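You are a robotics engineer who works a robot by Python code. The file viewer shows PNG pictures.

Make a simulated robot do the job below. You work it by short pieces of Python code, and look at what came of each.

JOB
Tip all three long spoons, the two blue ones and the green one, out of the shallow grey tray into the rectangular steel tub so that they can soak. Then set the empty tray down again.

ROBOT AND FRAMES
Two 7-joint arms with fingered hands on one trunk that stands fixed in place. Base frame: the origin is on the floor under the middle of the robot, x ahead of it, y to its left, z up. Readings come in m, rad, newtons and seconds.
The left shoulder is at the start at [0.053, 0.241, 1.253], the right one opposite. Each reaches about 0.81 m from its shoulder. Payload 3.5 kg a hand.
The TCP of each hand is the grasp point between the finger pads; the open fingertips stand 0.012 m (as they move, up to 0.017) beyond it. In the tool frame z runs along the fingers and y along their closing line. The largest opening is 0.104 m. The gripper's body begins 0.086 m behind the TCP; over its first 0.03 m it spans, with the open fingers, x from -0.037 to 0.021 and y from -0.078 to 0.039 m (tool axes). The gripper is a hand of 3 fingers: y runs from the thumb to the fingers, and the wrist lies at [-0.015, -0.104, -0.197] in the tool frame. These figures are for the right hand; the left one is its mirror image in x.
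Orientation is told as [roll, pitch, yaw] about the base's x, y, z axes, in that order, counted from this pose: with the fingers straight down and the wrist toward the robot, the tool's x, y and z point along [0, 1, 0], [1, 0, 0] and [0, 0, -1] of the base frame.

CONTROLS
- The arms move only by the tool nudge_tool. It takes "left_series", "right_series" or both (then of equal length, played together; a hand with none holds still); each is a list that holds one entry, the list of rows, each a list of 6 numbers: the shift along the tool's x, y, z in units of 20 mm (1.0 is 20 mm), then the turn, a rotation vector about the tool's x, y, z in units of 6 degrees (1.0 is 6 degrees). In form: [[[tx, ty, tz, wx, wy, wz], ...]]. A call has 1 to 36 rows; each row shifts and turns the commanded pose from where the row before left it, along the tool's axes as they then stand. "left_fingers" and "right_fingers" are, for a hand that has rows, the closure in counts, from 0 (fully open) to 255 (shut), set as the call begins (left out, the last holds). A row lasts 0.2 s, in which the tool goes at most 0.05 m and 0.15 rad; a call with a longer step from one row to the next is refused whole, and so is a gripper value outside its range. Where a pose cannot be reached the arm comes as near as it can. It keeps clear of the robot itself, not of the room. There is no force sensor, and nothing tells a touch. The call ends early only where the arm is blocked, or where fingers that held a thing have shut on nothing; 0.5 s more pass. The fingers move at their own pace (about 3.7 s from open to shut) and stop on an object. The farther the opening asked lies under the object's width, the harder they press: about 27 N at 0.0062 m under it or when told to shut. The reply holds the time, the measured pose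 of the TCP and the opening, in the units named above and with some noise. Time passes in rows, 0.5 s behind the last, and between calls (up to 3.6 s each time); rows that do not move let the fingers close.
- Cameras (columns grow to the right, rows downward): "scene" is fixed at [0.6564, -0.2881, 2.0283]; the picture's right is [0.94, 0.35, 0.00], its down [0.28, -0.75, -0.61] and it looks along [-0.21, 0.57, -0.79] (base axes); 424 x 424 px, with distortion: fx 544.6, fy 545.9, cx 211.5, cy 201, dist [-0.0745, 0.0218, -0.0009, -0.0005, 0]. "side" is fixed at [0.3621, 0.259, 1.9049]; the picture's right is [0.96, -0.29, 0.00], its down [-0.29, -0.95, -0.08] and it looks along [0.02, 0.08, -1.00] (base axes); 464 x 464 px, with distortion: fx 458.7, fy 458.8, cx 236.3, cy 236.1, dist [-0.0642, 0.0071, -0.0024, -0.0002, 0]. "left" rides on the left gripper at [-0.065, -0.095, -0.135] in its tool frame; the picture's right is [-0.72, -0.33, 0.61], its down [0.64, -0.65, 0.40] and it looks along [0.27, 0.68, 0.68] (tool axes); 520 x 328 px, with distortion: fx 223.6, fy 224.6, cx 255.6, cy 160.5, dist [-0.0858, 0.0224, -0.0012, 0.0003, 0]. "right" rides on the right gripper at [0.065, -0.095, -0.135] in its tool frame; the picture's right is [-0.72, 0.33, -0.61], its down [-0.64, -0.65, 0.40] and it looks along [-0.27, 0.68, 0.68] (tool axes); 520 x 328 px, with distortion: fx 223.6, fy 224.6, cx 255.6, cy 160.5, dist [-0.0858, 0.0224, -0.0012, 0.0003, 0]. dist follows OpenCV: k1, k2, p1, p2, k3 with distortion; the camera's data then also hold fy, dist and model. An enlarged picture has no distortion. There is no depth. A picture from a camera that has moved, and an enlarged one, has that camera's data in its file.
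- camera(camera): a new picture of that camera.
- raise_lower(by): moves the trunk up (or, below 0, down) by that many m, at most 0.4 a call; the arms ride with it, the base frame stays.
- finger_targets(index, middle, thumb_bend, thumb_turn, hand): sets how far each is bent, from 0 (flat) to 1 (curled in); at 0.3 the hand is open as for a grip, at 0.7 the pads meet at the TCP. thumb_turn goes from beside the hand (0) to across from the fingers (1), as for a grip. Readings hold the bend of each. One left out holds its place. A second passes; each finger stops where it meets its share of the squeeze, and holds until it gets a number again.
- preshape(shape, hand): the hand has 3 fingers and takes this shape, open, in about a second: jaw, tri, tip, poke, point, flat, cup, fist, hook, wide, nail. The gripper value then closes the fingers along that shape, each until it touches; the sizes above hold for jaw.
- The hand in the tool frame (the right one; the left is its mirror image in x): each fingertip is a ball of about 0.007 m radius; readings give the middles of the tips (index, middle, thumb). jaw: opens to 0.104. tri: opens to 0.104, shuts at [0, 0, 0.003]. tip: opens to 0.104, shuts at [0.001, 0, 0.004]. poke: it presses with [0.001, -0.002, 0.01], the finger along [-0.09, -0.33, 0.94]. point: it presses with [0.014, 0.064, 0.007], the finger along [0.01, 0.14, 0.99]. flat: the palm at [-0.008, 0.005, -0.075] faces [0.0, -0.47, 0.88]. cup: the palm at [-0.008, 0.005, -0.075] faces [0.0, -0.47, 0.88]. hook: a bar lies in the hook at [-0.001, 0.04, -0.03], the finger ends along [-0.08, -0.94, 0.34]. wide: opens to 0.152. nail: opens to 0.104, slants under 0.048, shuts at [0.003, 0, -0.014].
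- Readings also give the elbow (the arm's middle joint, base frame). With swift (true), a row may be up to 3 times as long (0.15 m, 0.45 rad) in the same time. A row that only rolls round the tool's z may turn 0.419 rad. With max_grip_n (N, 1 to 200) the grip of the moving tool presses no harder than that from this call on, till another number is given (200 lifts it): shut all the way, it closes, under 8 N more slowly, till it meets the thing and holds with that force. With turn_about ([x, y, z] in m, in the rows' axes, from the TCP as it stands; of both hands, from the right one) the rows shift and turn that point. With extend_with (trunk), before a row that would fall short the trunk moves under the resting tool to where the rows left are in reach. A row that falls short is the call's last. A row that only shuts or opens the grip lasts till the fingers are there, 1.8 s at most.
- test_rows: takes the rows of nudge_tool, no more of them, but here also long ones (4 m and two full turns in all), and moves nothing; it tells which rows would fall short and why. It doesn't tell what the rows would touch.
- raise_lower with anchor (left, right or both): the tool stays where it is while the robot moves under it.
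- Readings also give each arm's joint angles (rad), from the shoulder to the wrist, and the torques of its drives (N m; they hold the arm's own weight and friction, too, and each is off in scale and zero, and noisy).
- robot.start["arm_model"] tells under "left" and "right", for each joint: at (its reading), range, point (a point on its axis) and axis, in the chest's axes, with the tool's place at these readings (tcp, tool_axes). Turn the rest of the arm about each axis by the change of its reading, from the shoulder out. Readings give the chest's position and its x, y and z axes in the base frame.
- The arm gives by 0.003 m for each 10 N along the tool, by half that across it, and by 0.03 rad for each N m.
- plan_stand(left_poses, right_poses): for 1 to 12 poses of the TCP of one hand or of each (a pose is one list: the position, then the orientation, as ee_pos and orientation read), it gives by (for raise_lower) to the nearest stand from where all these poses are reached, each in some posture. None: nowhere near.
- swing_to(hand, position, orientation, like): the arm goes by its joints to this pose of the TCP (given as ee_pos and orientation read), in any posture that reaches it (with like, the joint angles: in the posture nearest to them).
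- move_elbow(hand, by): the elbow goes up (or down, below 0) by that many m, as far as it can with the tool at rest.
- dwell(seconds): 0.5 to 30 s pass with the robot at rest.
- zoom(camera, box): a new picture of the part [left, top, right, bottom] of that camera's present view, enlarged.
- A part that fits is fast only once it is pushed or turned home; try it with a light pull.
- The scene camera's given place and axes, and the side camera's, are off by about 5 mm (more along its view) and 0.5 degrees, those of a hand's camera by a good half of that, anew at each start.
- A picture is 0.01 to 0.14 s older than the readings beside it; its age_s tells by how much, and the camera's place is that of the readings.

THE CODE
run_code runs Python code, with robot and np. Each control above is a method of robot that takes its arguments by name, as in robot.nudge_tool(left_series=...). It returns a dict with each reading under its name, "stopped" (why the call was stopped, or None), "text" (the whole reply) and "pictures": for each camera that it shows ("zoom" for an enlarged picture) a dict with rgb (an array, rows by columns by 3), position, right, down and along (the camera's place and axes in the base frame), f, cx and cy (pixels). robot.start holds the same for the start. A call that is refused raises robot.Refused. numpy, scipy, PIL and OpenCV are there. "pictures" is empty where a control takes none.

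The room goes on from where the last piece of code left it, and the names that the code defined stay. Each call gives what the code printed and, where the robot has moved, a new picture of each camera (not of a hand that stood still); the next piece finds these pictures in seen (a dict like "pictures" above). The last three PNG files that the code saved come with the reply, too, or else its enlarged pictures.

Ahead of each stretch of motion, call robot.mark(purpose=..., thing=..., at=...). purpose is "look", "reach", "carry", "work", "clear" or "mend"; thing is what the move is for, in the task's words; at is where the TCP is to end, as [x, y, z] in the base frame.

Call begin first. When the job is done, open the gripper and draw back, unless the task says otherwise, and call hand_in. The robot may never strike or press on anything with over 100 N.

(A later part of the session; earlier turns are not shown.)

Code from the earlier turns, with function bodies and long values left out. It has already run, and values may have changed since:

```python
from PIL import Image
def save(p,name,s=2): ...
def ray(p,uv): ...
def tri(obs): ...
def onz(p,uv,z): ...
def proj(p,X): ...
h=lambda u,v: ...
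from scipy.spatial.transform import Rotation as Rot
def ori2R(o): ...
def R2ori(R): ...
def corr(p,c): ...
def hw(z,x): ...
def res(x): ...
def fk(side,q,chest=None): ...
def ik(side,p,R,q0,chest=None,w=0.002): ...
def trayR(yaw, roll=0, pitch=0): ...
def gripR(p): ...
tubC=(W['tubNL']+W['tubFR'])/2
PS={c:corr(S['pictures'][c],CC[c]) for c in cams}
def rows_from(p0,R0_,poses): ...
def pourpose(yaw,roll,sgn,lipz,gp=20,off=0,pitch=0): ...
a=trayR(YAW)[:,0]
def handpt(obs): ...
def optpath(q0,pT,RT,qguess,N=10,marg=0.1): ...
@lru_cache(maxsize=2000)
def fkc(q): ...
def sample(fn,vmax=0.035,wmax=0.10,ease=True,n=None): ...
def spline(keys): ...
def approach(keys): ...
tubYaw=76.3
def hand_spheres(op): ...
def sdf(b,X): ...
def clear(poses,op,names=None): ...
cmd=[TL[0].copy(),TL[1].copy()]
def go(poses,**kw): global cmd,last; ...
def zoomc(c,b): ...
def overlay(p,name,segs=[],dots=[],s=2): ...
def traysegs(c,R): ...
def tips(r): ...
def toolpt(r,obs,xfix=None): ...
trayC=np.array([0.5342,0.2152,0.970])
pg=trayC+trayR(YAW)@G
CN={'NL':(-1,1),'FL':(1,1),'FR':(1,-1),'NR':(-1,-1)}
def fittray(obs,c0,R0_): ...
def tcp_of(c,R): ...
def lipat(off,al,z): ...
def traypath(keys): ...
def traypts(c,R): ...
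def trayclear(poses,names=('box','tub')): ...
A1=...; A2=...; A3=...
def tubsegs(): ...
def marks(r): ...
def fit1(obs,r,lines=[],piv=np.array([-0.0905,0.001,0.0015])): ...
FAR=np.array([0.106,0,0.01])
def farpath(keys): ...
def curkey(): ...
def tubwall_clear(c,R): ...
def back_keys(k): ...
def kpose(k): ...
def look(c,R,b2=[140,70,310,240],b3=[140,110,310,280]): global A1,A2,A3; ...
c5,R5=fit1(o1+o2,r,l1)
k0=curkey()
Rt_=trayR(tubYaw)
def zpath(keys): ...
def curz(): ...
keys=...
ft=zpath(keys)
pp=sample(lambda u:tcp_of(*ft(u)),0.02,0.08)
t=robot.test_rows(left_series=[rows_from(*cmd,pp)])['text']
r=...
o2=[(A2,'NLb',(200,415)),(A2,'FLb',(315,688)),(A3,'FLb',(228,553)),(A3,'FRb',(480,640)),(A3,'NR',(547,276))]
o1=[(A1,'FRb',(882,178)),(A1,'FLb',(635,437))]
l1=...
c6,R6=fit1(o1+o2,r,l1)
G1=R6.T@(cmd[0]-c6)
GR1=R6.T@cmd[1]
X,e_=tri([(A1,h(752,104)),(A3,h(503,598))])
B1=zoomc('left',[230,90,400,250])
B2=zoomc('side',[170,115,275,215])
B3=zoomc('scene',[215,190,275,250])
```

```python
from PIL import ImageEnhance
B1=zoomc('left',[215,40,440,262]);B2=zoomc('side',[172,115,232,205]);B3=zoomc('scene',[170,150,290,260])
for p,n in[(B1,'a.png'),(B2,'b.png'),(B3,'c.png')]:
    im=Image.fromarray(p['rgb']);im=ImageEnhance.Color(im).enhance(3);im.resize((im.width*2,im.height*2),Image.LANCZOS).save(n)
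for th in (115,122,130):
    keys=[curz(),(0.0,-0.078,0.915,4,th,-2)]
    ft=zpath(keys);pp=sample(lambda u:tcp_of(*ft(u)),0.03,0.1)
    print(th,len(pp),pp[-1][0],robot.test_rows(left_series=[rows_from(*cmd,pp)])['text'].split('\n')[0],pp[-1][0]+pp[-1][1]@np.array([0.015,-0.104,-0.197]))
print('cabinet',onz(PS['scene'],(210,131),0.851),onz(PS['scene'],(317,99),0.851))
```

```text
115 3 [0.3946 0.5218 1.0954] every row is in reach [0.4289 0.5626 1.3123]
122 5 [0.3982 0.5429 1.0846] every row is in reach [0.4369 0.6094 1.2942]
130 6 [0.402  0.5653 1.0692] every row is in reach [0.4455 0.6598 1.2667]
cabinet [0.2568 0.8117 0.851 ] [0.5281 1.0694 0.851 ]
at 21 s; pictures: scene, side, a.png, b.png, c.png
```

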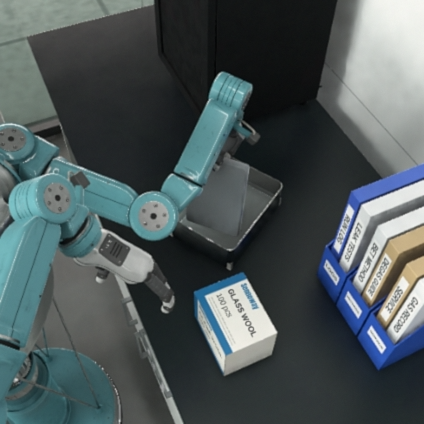

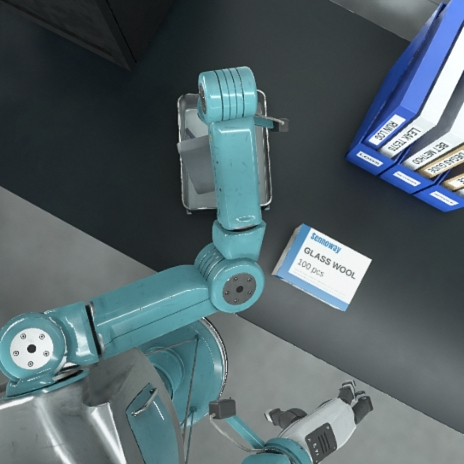

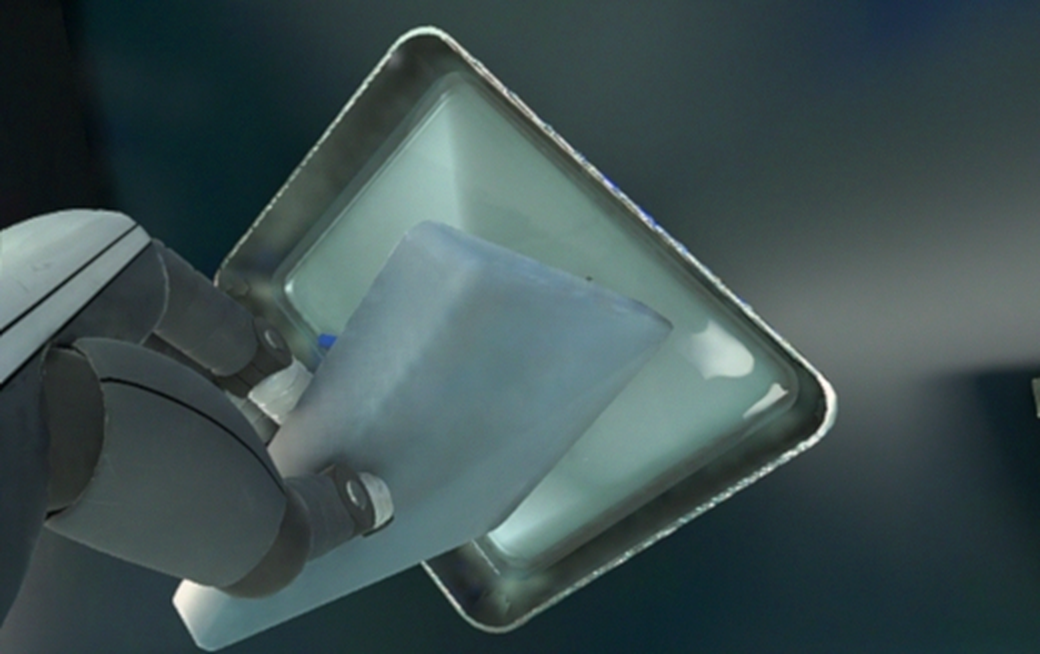

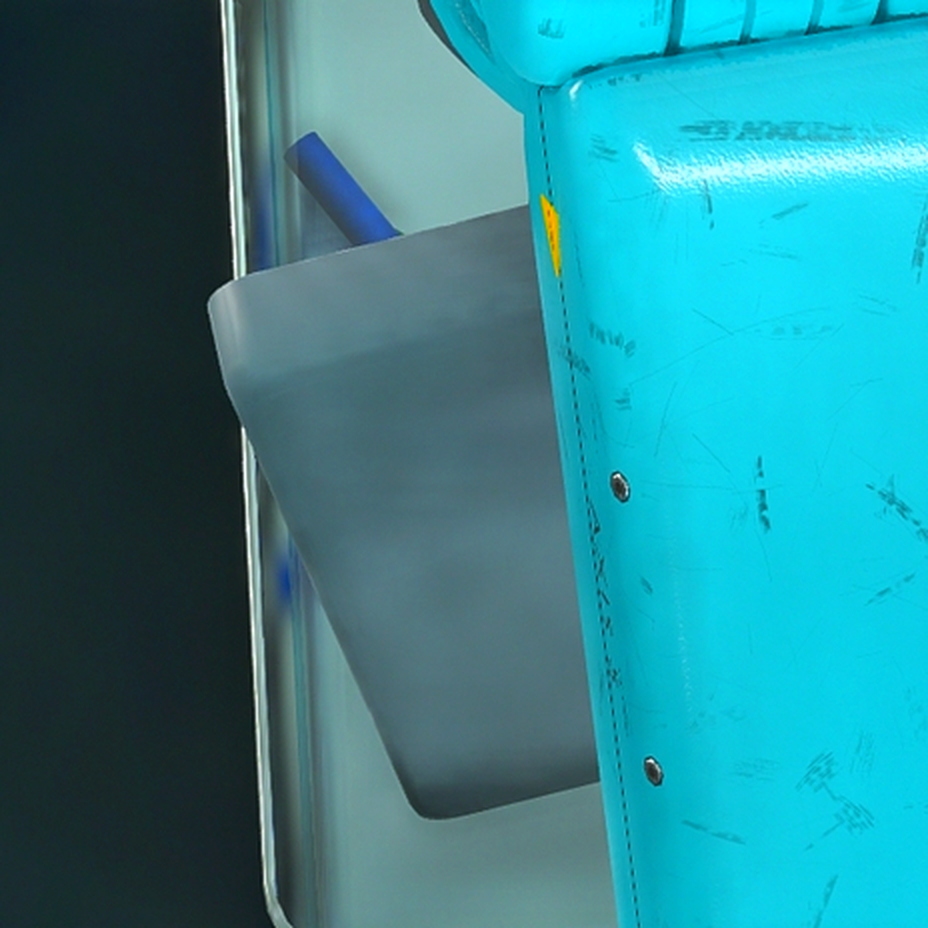

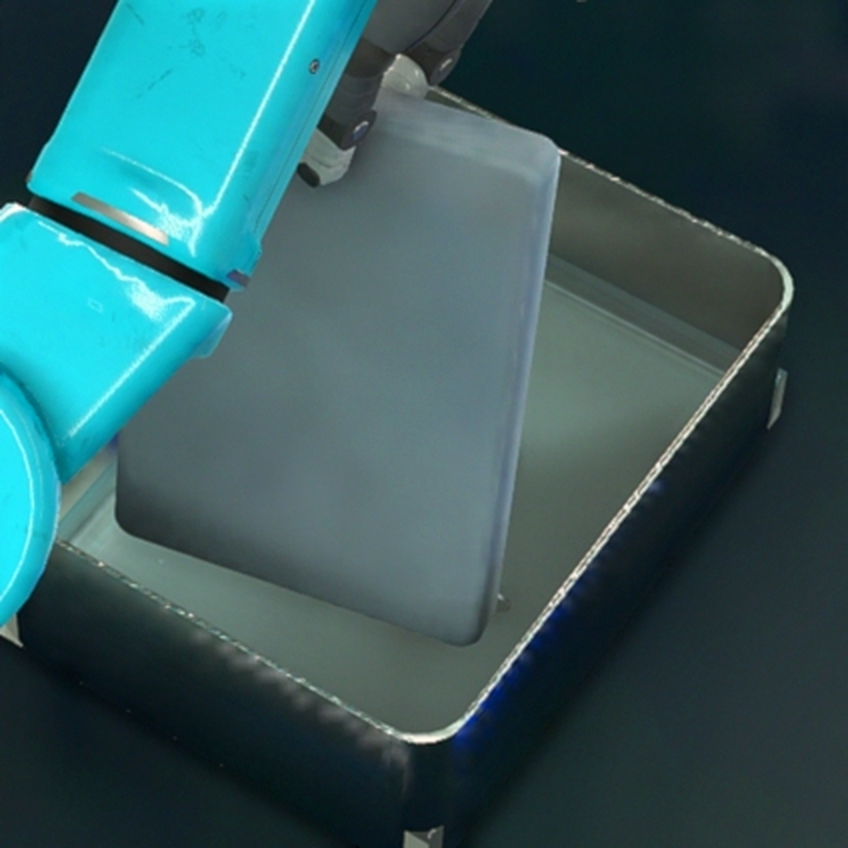

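```python
Rrel=Rot.from_euler('ZYX',[-13.5,1.0,-3.5],degrees=True).as_matrix();GR1=Rrel.T@gripR(15);G1=np.array([-0.090,0.0035,0.004])
keys=[curz(),(0.0,-0.072,0.95,3,100,-1),(0,-0.03,0.968,1,79,0),(0,0.035,0.972,-1,54,0)]
ft=zpath(keys);pp=sample(lambda u:tcp_of(*ft(u)),0.022,0.10)
print(np.array(keys[0]),len(pp),clear(pp,0.002,['box','tub','rhand']),[round(tubwall_clear(p-R@GR1.T@G1,R@GR1.T),3) for p,R in pp])
print(np.array([p for p,R in pp]))
t=robot.test_rows(left_series=[rows_from(*cmd,pp)])['text'];print(t)
if t.startswith('every'):
    robot.mark(purpose='carry',thing='empty grey tray back onto its box',at=[float(v) for v in pg])
    r=go(pp)
    look(*ft(1.0))
```

```text
[ -0.0003  -0.0772   0.9026   4.6244 105.2151  -2.0023] 14 {'box': (0.202, 13, 'cam'), 'tub': (0.133, 0, 'tip'), 'rhand': (0.06, 13, 'wrist')} [0.019, 0.02, 0.021, 0.022, 0.027, 0.031, 0.033, 0.034, 0.034, 0.034, 0.034, 0.034, 0.034, 0.034]
[[0.3908 0.4905 1.0968]
 [0.3915 0.4894 1.1079]
 [0.3923 0.4856 1.1258]
 [0.393  0.4776 1.1446]
 [0.3933 0.4684 1.1543]
 [0.3931 0.4608 1.1589]
 [0.3925 0.4539 1.1604]
 [0.3914 0.4479 1.159 ]
 [0.39   0.443  1.1553]
 [0.3887 0.4395 1.1498]
 [0.3875 0.4374 1.1425]
 [0.3866 0.437  1.1345]
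 [0.3862 0.4375 1.129 ]
 [0.386  0.4378 1.127 ]]
every row is in reach
left fingertips at the last pose, as now bent (base frame): [[0.392, 0.442, 1.125], [0.379, 0.444, 1.127], [0.386, 0.43, 1.121]]
t: 24.0
left_ee_pos: [0.3855, 0.4371, 1.1254]
left_orientation: [0.24, -0.389, 1.316]
left_opening: 0.0001
left_shape: jaw
left_bend: [0.71, 0.71, 0.68, 1.0]
left_fingertips: [[-0.008, 0.0051, 0.004], [0.0094, 0.0055, 0.0029], [-0.0012, -0.0098, 0.0018]]
left_joint angles: [0.686, -0.021, 0.099, 2.171, -1.307, -1.941, 0.141]
left_joint torques: [10.92, 1.22, -0.49, 2.33, -0.48, 1.33, 0.17]
left_elbow: [0.25, 0.2368, 1.0177]
right_ee_pos: [0.4063, 0.0557, 1.2636]
right_orientation: [0.002, 0.0, 0.0]
right_opening: 0.1037
right_shape: jaw
right_bend: [0.3, 0.3, 0.3, 0.97]
right_fingertips: [[0.0044, 0.0583, 0.0036], [-0.0113, 0.0586, 0.0044], [0.0001, -0.0592, 0.0014]]
right_joint angles: [2.108, 0.056, -1.312, 1.688, -1.745, 1.834, -1.559]
right_joint torques: [9.22, 2.9, 3.72, -2.34, -0.64, -0.04, 0.08]
right_elbow: [0.3229, -0.2311, 1.3891]
left joints allow a turn about the tool's z of: [3.665, -2.793]
trunk travel left (down, up): [-0.349, 0.405]
chest position: [0.0317, 0.0002, 1.2558]
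chest axes: [[0.9958, 0.0, -0.0912], [0.0, 1.0, -0.0002], [0.0912, 0.0002, 0.9958]]
stopped None err [-0.0005 -0.0007 -0.0016] [-0.1533 -0.0577 -0.0046]
[0.032, 0.102, 0.083]
at 24 s; pictures: scene, left, side, a.png, b.png, c.png
```

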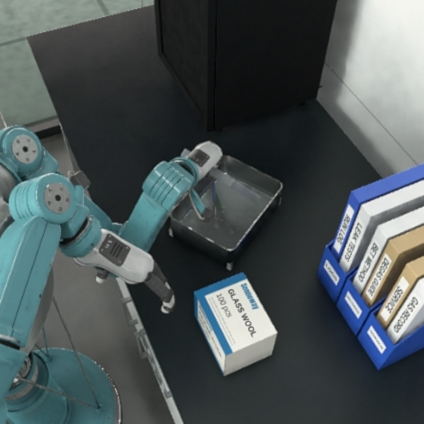

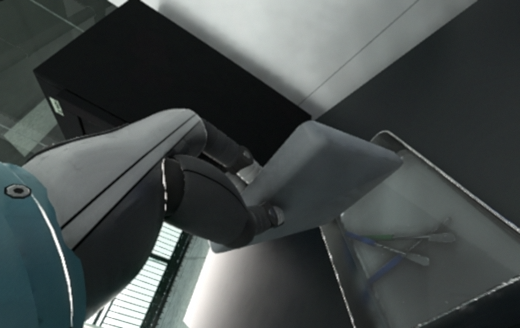

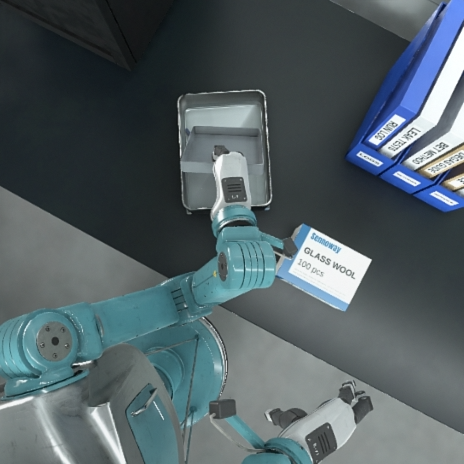

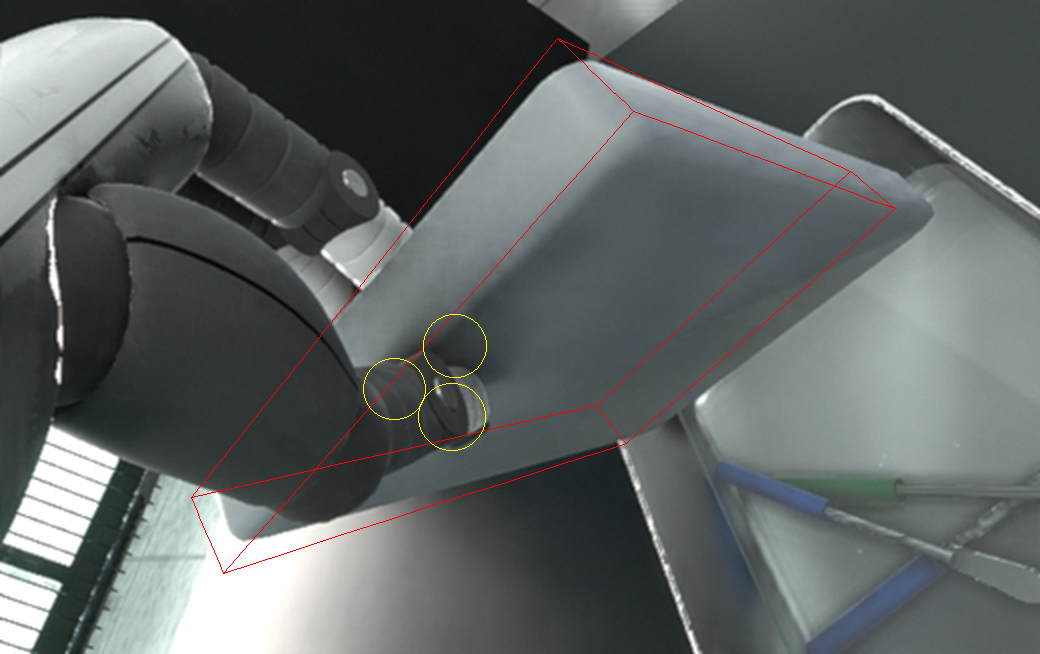

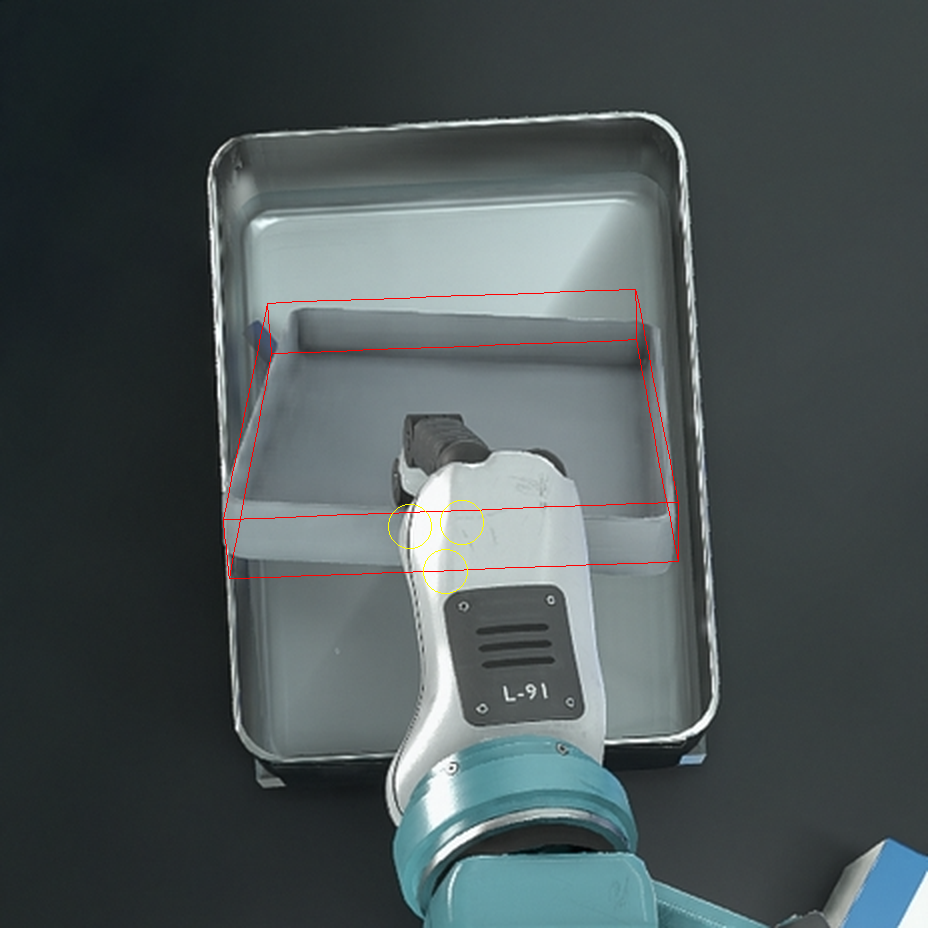

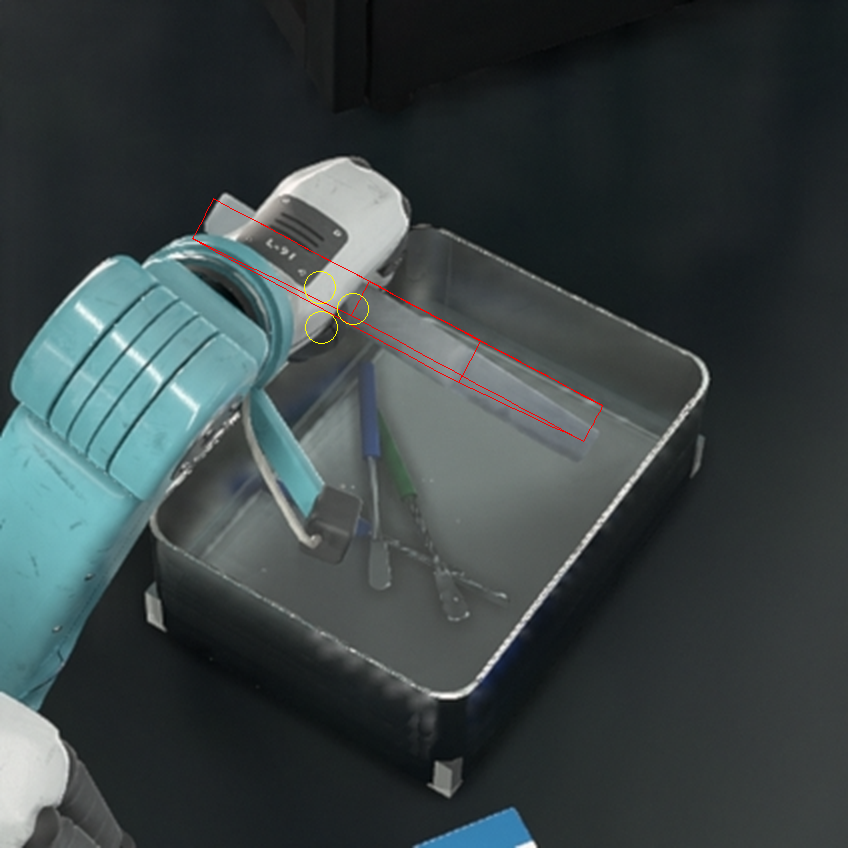

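```python
o2=[(A2,'FL',(292,307)),(A2,'FR',(660,325)),(A2,'NL',(224,494)),(A2,'NLb',(228,555)),(A2,'NR',(674,519)),(A2,'NRb',(672,577)),(A3,'FR',(600,431)),(A3,'NL',(222,190))]
o1=[(A1,'FRb',(938,212)),(A1,'FLb',(645,436))]
l1=[(A1,'NL','NR',(520,100)),(A1,'NL','NR',(410,232)),(A1,'NR','FR',(700,99)),(A1,'NR','FR',(850,154)),(A1,'NLb','FLb',(280,532)),(A1,'NLb','FLb',(520,468)),(A1,'FLb','FRb',(800,320))]
fit1(o2,r);fit1(o1,r,l1);c7,R7=fit1(o1+o2,r,l1)
G1=R7.T@(cmd[0]-c7);GR1=R7.T@cmd[1];print(G1,np.array(curz()))
def cpath(keys):   # keys: TCP position + tray yaw,pitch,roll
    sp=spline(keys)
    def fn(u):
        v=sp(u);return v[:3],trayR(v[3],v[5],v[4])@GR1
    return fn
def curc(): return list(cmd[0])+list(Rot.from_matrix(cmd[1]@GR1.T).as_euler('ZYX',degrees=True))
print(np.array(curc()))
for yend in (45,40,35,30):
    pe,Re=tcp_of(trayC,trayR(yend))
    keys=[curc(),[0.39,0.41,1.10,64,32,-3],[0.425,0.30,1.06,54,14,-2],list(pe+[-0.008,0.02,0.055])+[yend+2,6,-1],list(pe+[0,0,0.022])+[yend,2,0]]
    pp=sample(cpath(keys),0.028,0.10)
    hd=Re[:,2]*[1,1,0];hd/=np.linalg.norm(hd)
    more=[(pe,Re),(pe-0.06*hd,Re)]
    print(yend,len(pp),robot.test_rows(left_series=[rows_from(*cmd,pp+more)])['text'].split('\n')[0])
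    print('   ',clear(pp+more,0.002,['box','tub','rhand','table']),{k:min(v) for k,v in trayclear(pp).items()})
```

```text
rel yaw,pitch,roll [-15.9225   3.0178   0.7721] shift [ 0.0008  0.0019 -0.0016] res 2.1078391722984406
rel yaw,pitch,roll [-16.1717   2.8474   0.0443] shift [ 0.0009  0.0024 -0.0033] res 2.1755232083021503
rel yaw,pitch,roll [-16.1167   2.8319   0.5182] shift [ 0.0026  0.0025 -0.0026] res 2.0683319118944232
[-0.0908  0.003   0.0033] [-0.0087  0.0297  0.9675 -5.9402 56.0366  0.1803]
[ 0.386   0.4378  1.127  70.6824 56.0362  0.2676]
45 20 left hand would fall short: row 22 (row 22: the arm would meet the robot's body; short by 0.049 m and 0.0 rad; the last pose is in reach with the trunk moved by -0.1 m; with extend_with the robot looks for a place from which the rows are in reach)
    {'box': (0.012, 20, 'tip'), 'tub': (0.122, 8, 'thumb'), 'rhand': (0.032, 4, 'wrist'), 'table': (0.045, 20, 'cam')} {'box': 0.016, 'tub': 0.021}
40 19 left hand would fall short: row 21 (row 21: the arm would meet the robot's body; short by 0.015 m and 0.0 rad; the last pose is in reach with the trunk moved by -0.05 m; with extend_with the robot looks for a place from which the rows are in reach)
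    {'box': (0.011, 19, 'tip'), 'tub': (0.122, 8, 'thumb'), 'rhand': (0.033, 3, 'wrist'), 'table': (0.05, 19, 'cam')} {'box': 0.016, 'tub': 0.022}
35 19 every row is in reach
    {'box': (0.01, 19, 'tip'), 'tub': (0.122, 8, 'thumb'), 'rhand': (0.033, 3, 'wrist'), 'table': (0.055, 19, 'cam')} {'box': 0.015, 'tub': 0.022}
30 19 every row is in reach
    {'box': (0.008, 19, 'tip'), 'tub': (0.122, 8, 'thumb'), 'rhand': (0.033, 3, 'wrist'), 'table': (0.059, 19, 'cam')} {'box': 0.015, 'tub': 0.022}
at 24 s; pictures: scene, side
```

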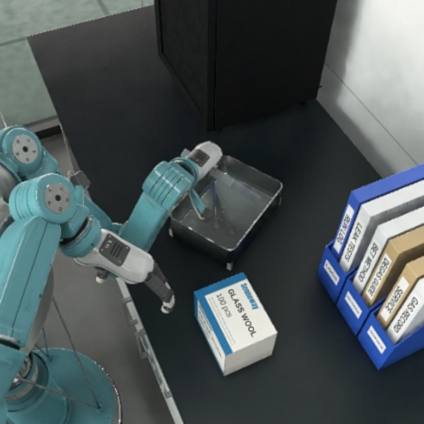

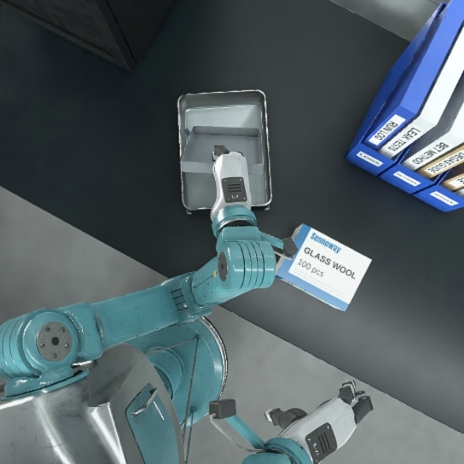

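```python
yend=42
pe,Re=tcp_of(trayC,trayR(yend))
keys=[curc(),[0.39,0.415,1.105,64,31,-3],[0.422,0.30,1.06,54,11,-3],list(pe+[-0.012,0.025,0.055])+[yend+2,4,-1.5],list(pe+[0,0,0.022])+[yend,0.5,0]]
pp=sample(cpath(keys),0.028,0.10)
Rb=trayR(42)@gripR(15)
more=[(pe,Re),(pe-0.05*a,Rb),(pe-0.08*a+[0,0,0.07],trayR(35)@gripR(15))]
t=robot.test_rows(left_series=[rows_from(*cmd,pp+more)])['text'];print(len(pp),t)
print('   ',clear(pp,0.002,['box','tub','rhand','table']),{k:min(v) for k,v in trayclear(pp).items()})
if t.startswith('every'):
    r=go(pp)
    Rn=cmd[1]@GR1.T;cn=cmd[0]-Rn@G1
    look(cn,Rn,[250,195,400,345],[150,240,300,390])
```

```text
20 every row is in reach
left fingertips at the last pose, as now bent (base frame): [[0.416, 0.096, 1.047], [0.405, 0.11, 1.047], [0.407, 0.099, 1.034]]
    {'box': (0.024, 19, 'thumb'), 'tub': (0.123, 9, 'thumb'), 'rhand': (0.033, 4, 'wrist'), 'table': (0.067, 19, 'cam')} {'box': 0.02, 'tub': 0.022}
t: 28.4
left_ee_pos: [0.4639, 0.1561, 0.9953]
left_orientation: [-0.09, -1.345, 1.103]
left_opening: 0.0008
left_shape: jaw
left_bend: [0.71, 0.71, 0.68, 1.0]
left_fingertips: [[-0.0091, 0.0047, 0.0031], [0.0094, 0.0055, 0.0029], [-0.0012, -0.0098, 0.0018]]
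left_joint angles: [0.473, -0.031, -1.035, 1.288, -1.698, -1.995, 1.452]
left_joint torques: [9.62, -4.36, 2.49, 4.59, -1.26, 0.25, 0.11]
left_elbow: [0.1814, 0.2048, 0.9793]
right_ee_pos: [0.4065, 0.0555, 1.2634]
right_orientation: [0.002, 0.0, 0.0]
right_opening: 0.1037
right_shape: jaw
right_bend: [0.3, 0.3, 0.3, 0.97]
right_fingertips: [[0.0044, 0.0583, 0.0036], [-0.0113, 0.0586, 0.0044], [0.0001, -0.0592, 0.0014]]
right_joint angles: [2.11, 0.056, -1.311, 1.688, -1.744, 1.836, -1.559]
right_joint torques: [9.61, 2.86, 3.92, -2.72, -0.55, -0.01, 0.03]
right_elbow: [0.3227, -0.2292, 1.3917]
left joints allow a turn about the tool's z of: [2.793, -0.175]
trunk travel left (down, up): [-0.349, 0.405]
chest position: [0.0326, 0.0009, 1.2546]
chest axes: [[0.9958, 0.0, -0.092], [0.0, 1.0, -0.0001], [0.092, 0.0001, 0.9958]]
stopped None err [-0.0008 -0.0005  0.    ] [-0.1151  0.0399 -0.0295]
[0.029, 0.066, 0.113]
at 28 s; pictures: scene, left, side, a.png, b.png, c.png
```

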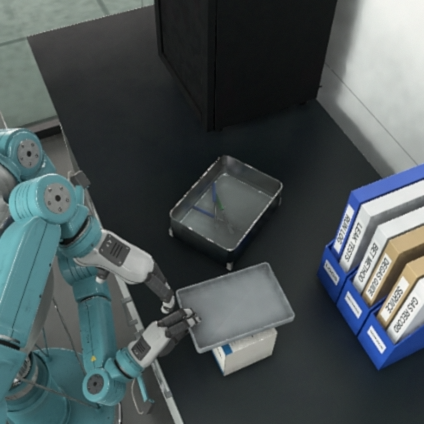

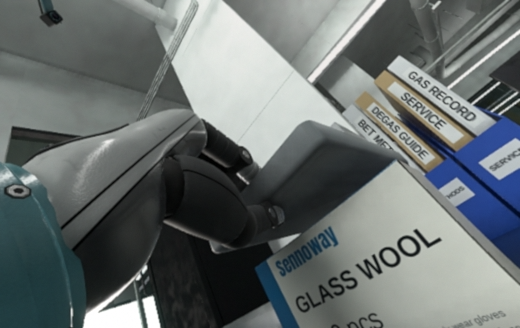

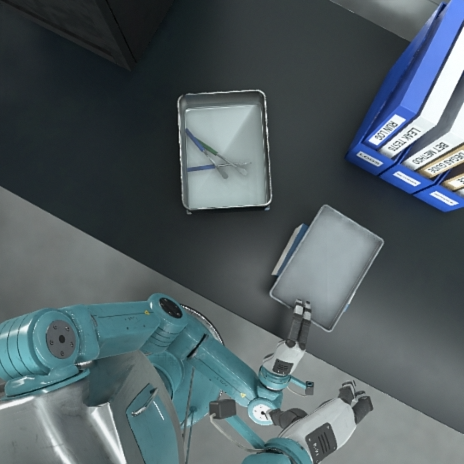

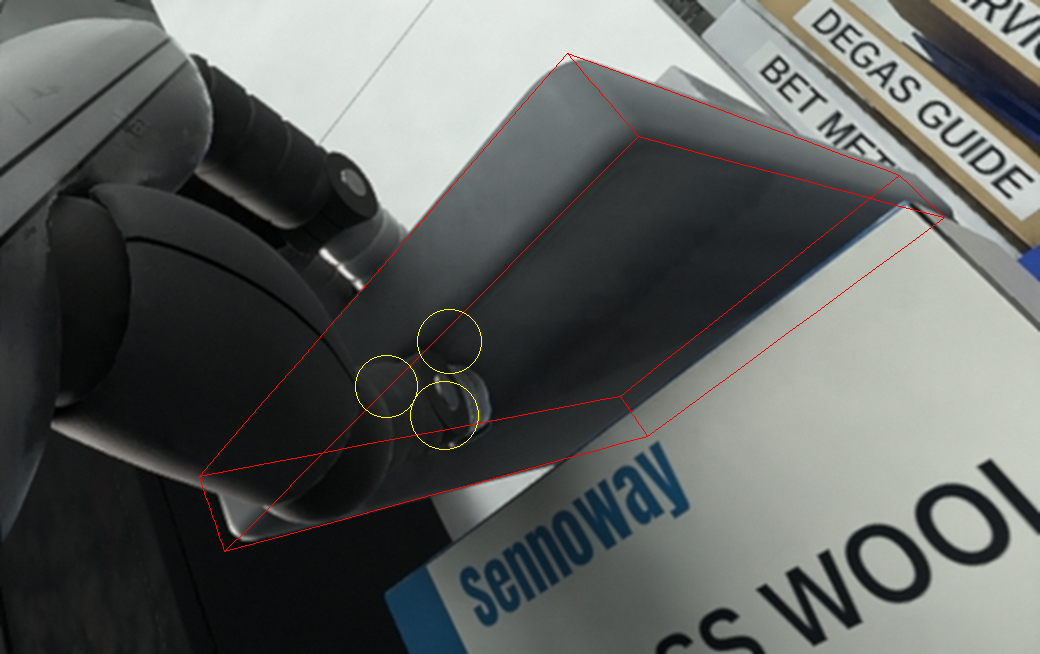

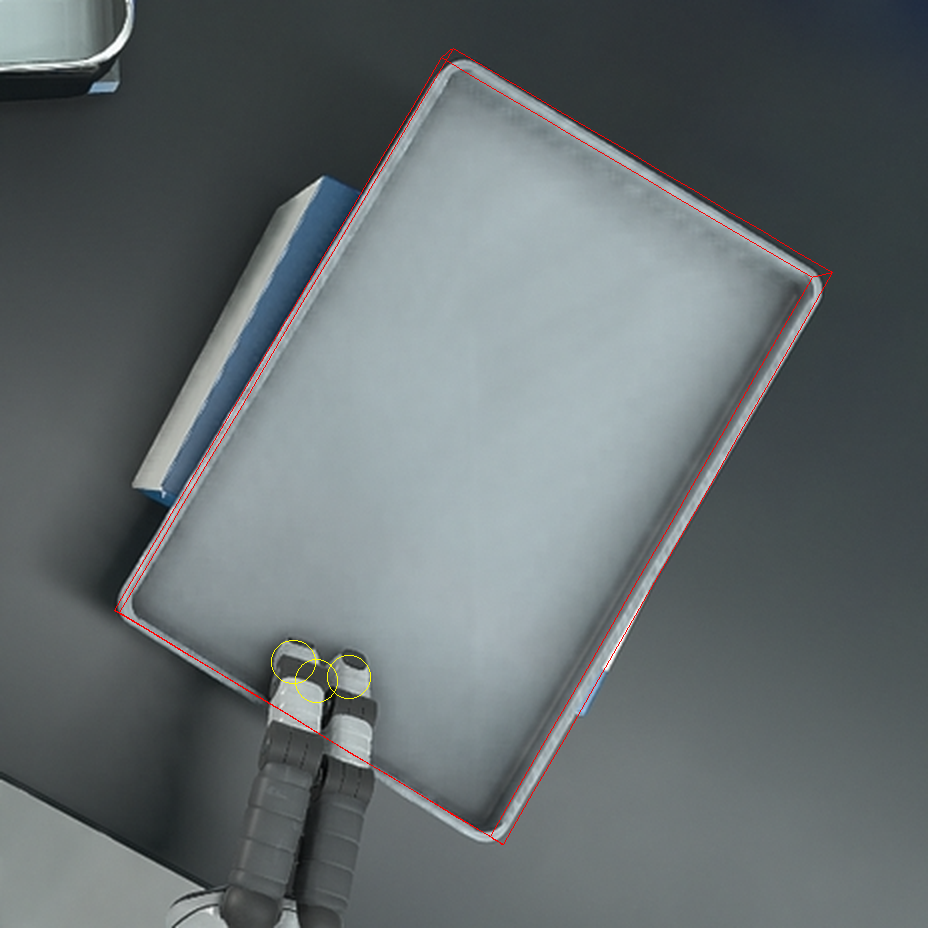

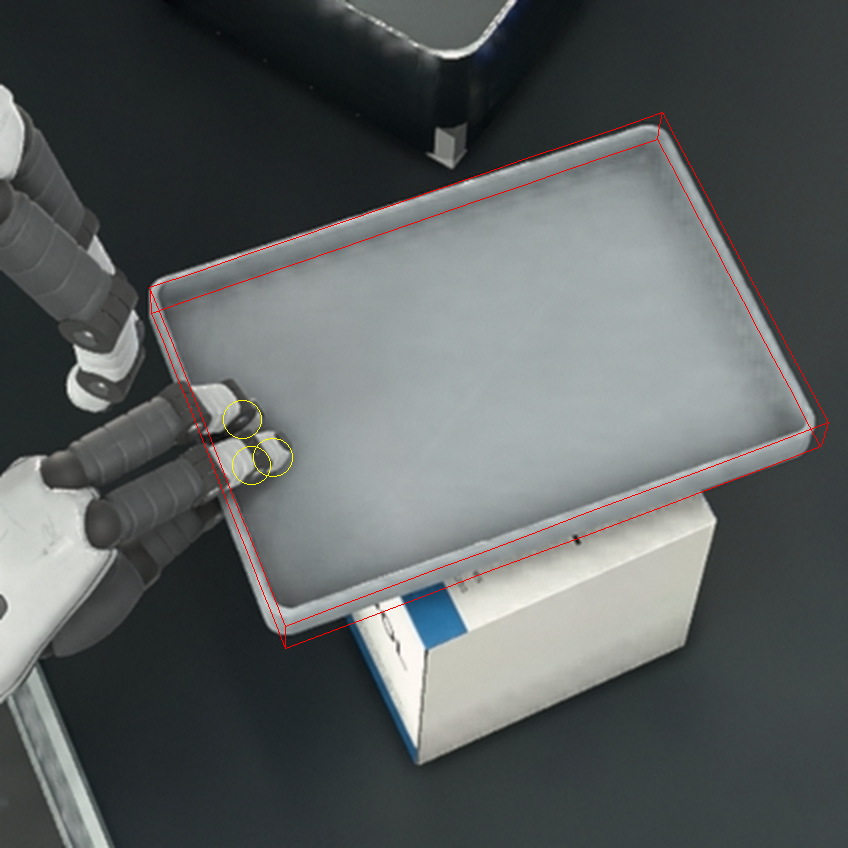

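```python
p0=cmd[0].copy();Rh=cmd[1].copy();pend=np.r_[pe[:2]+0.001,0.9738]
sl=lambda Ra,Rb_,u:Ra@Rot.from_rotvec(Rot.from_matrix(Ra.T@Rb_).as_rotvec()*u).as_matrix()
r=go([(p0+(pend-p0)*u,sl(Rh,Re,u)) for u in (0.25,0.6,0.85,1.0)])
if r['stopped'] is None and abs(r['left_ee_pos'][2]-0.9738)<0.003:
    robot.mark(purpose='clear',thing='empty grey tray',at=[float(v) for v in pend-0.09*a+[0,0,0.08]])
    r=go([(pend,Re)],left_fingers=110)
look(trayC,trayR(42),[250,195,400,345],[150,240,300,390])
```

```text
t: 29.4
left_ee_pos: [0.465, 0.1582, 0.975]
left_orientation: [-0.107, -1.351, 1.118]
left_opening: 0.0011
left_shape: jaw
left_bend: [0.71, 0.71, 0.68, 1.0]
left_fingertips: [[-0.0091, 0.0047, 0.0031], [0.0094, 0.0055, 0.0029], [-0.0005, -0.008, 0.002]]
left_joint angles: [0.468, -0.054, -1.028, 1.182, -1.686, -2.005, 1.548]
left_joint torques: [9.16, -5.05, 2.31, 3.61, -0.64, 0.2, 0.21]
left_elbow: [0.1753, 0.2003, 0.9784]
right_ee_pos: [0.4062, 0.0556, 1.2637]
right_orientation: [0.002, 0.0, 0.0]
right_opening: 0.1037
right_shape: jaw
right_bend: [0.3, 0.3, 0.3, 0.97]
right_fingertips: [[0.0044, 0.0583, 0.0036], [-0.0113, 0.0586, 0.0044], [0.0001, -0.0592, 0.0014]]
right_joint angles: [2.11, 0.056, -1.311, 1.688, -1.744, 1.836, -1.559]
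right_joint torques: [9.05, 2.96, 3.72, -2.37, -0.67, -0.05, 0.08]
right_elbow: [0.3262, -0.2272, 1.3906]
left joints allow a turn about the tool's z of: [2.967, 0.0]
trunk travel left (down, up): [-0.349, 0.405]
chest position: [0.0323, 0.0009, 1.2547]
chest axes: [[0.9958, 0.0, -0.0916], [0.0, 1.0, 0.0], [0.0916, 0.0, 0.9958]]
stopped None err [-0.0007  0.0006  0.0012] [-0.2367  0.0665 -0.1209]
t: 31.2
left_ee_pos: [0.4653, 0.1583, 0.9747]
left_orientation: [-0.11, -1.354, 1.124]
left_opening: 0.0581
left_shape: jaw
left_bend: [0.47, 0.47, 0.49, 1.0]
left_fingertips: [[-0.0061, 0.0356, 0.0043], [0.0107, 0.0379, 0.0042], [-0.0003, -0.0379, 0.0043]]
left_joint angles: [0.468, -0.054, -1.028, 1.18, -1.686, -2.005, 1.552]
left_joint torques: [8.93, -4.87, 1.99, 3.95, -0.81, 0.08, 0.07]
left_elbow: [0.1768, 0.1975, 0.9804]
right_ee_pos: [0.4062, 0.0555, 1.2637]
right_orientation: [0.002, 0.0, 0.0]
right_opening: 0.1037
right_shape: jaw
right_bend: [0.3, 0.3, 0.3, 0.97]
right_fingertips: [[0.0044, 0.0583, 0.0036], [-0.0113, 0.0586, 0.0044], [0.0001, -0.0592, 0.0014]]
right_joint angles: [2.11, 0.056, -1.311, 1.688, -1.744, 1.836, -1.559]
right_joint torques: [9.15, 2.76, 3.75, -2.45, -0.63, -0.05, 0.06]
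right_elbow: [0.3214, -0.2291, 1.3896]
left joints allow a turn about the tool's z of: [2.967, 0.0]
trunk travel left (down, up): [-0.349, 0.405]
chest position: [0.0323, 0.0008, 1.2546]
chest axes: [[0.9958, 0.0, -0.0917], [0.0, 1.0, 0.0], [0.0917, 0.0, 0.9958]]
stopped None err [-0.0004  0.0007  0.0009] [-0.0981 -0.042   0.0549]
[0.021, 0.125, 0.106]
at 31 s; pictures: scene, left, side, a.png, b.png, c.png
```

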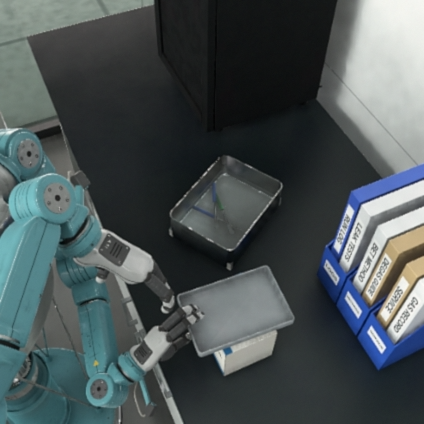

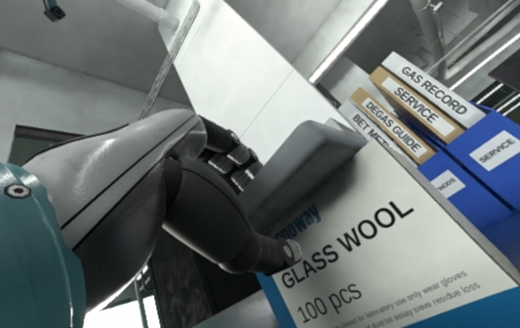

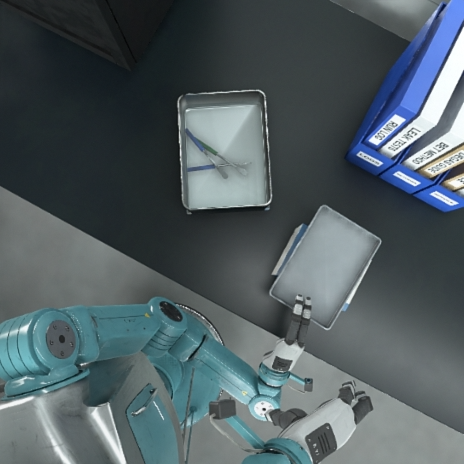

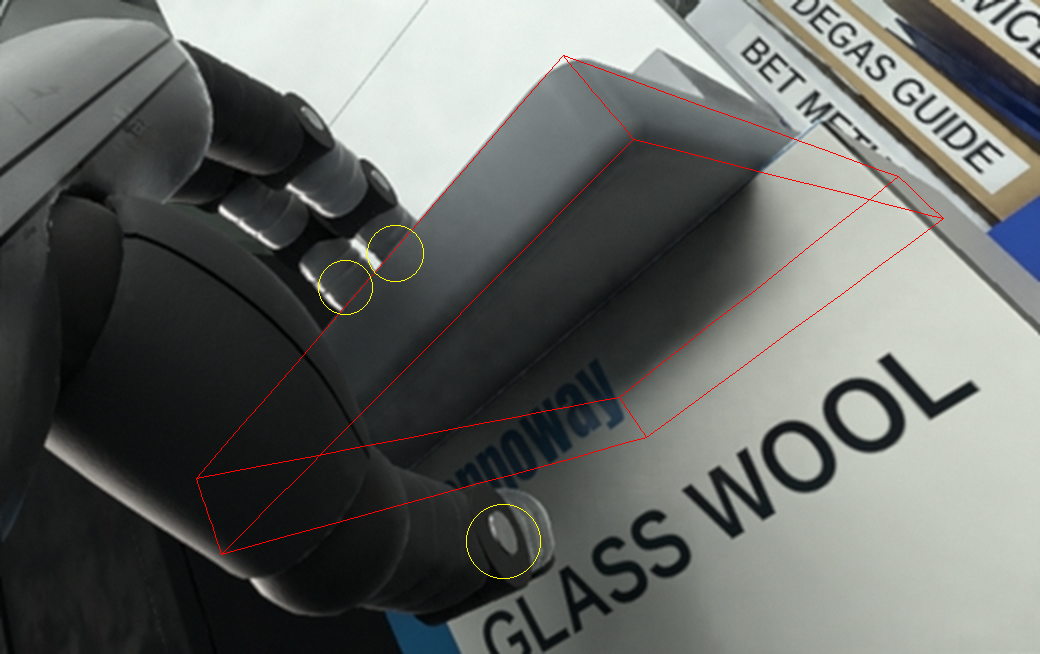

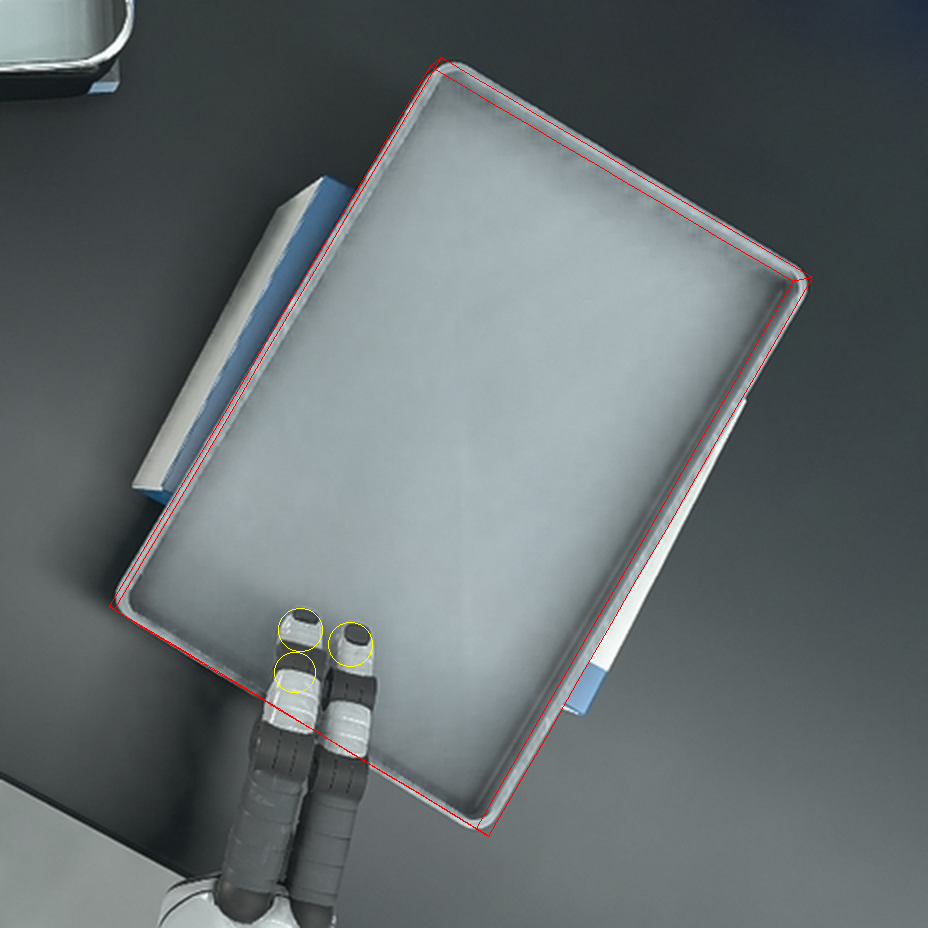

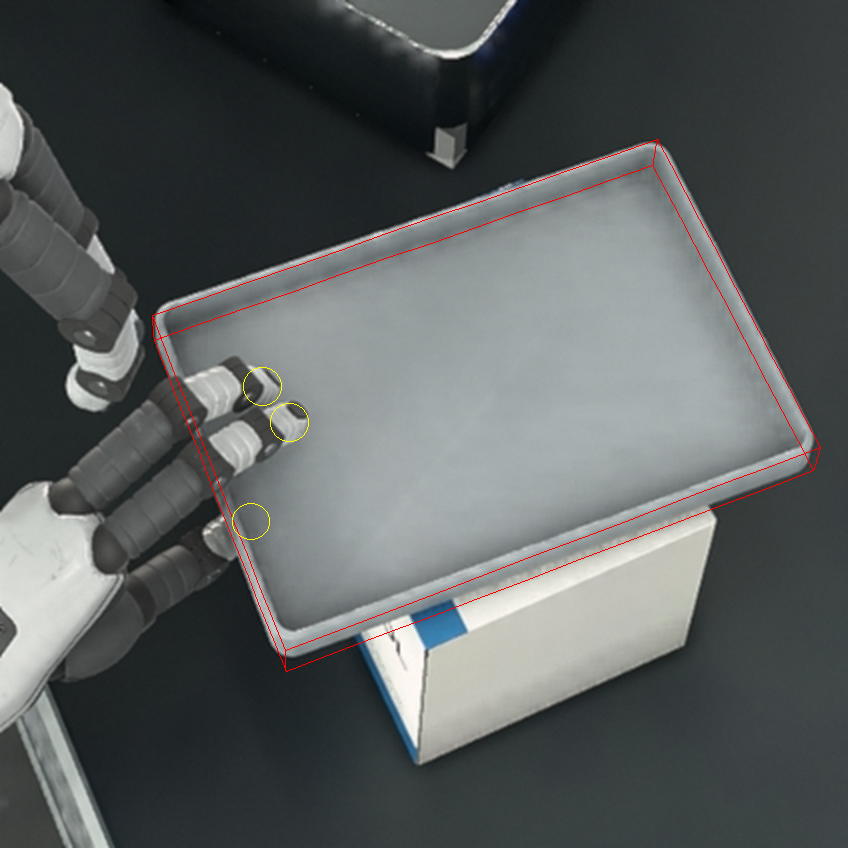

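```python
e0=Rot.from_matrix(cmd[1]@gripR(15).T).as_euler('ZYX',degrees=True)
def hpath(keys):
    sp=spline(keys)
    def fn(u):
        v=sp(u);return v[:3],trayR(v[3],v[5],v[4])@gripR(15)
    return fn
done=False
for end,ye in [(pend-0.10*a+[0,0,0.09],25),(pend-0.09*a+[0,0,0.08],30),(pend-0.08*a+[0,0,0.07],35)]:
    keys=[list(cmd[0])+list(e0),list(pend-0.055*a+[0,0,0.008])+[42,0,0],list(end)+[ye,3,0]]
    pp=sample(hpath(keys),0.022,0.09)
    t=robot.test_rows(left_series=[rows_from(*cmd,pp)])['text'];cl=clear(pp,0.07);print(len(pp),t,cl)
    if t.startswith('every') and min(v[0] for v in cl.values())>0.003:
        robot.mark(purpose='clear',thing='empty grey tray',at=[float(v) for v in end])
        r=go(pp,left_fingers=0);done=True;break
B2=zoomc('side',[160,80,300,220]);B3=zoomc('scene',[155,140,295,280]);B4=zoomc('scene',[130,235,300,395])
overlay(B2,'a.png',tubsegs());save(B3,'b.png');save(B4,'c.png')
```

```text
10 left hand would fall short: row 9, 10 (row 9: the arm would meet the robot's body; short by 0.013 m and 0.017 rad; the last pose is in reach with the trunk moved by 0.05 m; with extend_with the robot looks for a place from which the rows are in reach)
left fingertips at the last pose, as now bent (base frame): [[0.41, 0.087, 1.097], [0.403, 0.103, 1.098], [0.386, 0.083, 1.027]] {'tray': (0.007, 0, 'tip'), 'box': (0.031, 0, 'thumb'), 'tub': (0.201, 0, 'tip'), 'table': (0.053, 0, 'cam'), 'rhand': (0.119, 9, 'palm')}
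9 every row is in reach
left fingertips at the last pose, as now bent (base frame): [[0.417, 0.096, 1.087], [0.409, 0.111, 1.088], [0.393, 0.089, 1.017]] {'tray': (0.007, 0, 'tip'), 'box': (0.031, 0, 'thumb'), 'tub': (0.202, 0, 'tip'), 'table': (0.053, 0, 'cam'), 'rhand': (0.129, 8, 'palm')}
t: 33.3
left_ee_pos: [0.4019, 0.0941, 1.0536]
left_orientation: [-0.008, -1.251, 0.533]
left_opening: 0.1016
left_shape: jaw
left_bend: [0.31, 0.3, 0.3, 0.97]
left_fingertips: [[-0.006, 0.058, 0.0028], [0.0104, 0.0594, 0.0038], [0.0, -0.0599, 0.0019]]
left_joint angles: [0.246, 0.129, -1.183, 1.955, -1.742, -1.648, 1.21]
left_joint torques: [5.72, -4.31, 2.09, 3.87, -0.96, 0.37, 0.13]
left_elbow: [0.1071, 0.2535, 0.9563]
right_ee_pos: [0.4062, 0.0554, 1.2637]
right_orientation: [0.002, 0.0, 0.0]
right_opening: 0.1037
right_shape: jaw
right_bend: [0.3, 0.3, 0.3, 0.97]
right_fingertips: [[0.0044, 0.0583, 0.0036], [-0.0113, 0.0586, 0.0044], [0.0001, -0.0592, 0.0014]]
right_joint angles: [2.11, 0.056, -1.311, 1.688, -1.745, 1.836, -1.559]
right_joint torques: [9.19, 2.33, 3.79, -2.47, -0.64, -0.04, 0.08]
right_elbow: [0.3223, -0.2313, 1.391]
left joints allow a turn about the tool's z of: [0.0, -0.524]
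trunk travel left (down, up): [-0.349, 0.405]
chest position: [0.0323, 0.0008, 1.2549]
chest axes: [[0.9958, 0.0, -0.0916], [0.0, 1.0, 0.0], [0.0916, 0.0, 0.9958]]
stopped None err [-0.0001  0.     -0.0002] [-0.2862  0.2069  0.1031]
at 33 s; pictures: scene, left, side, a.png, b.png, c.png
```

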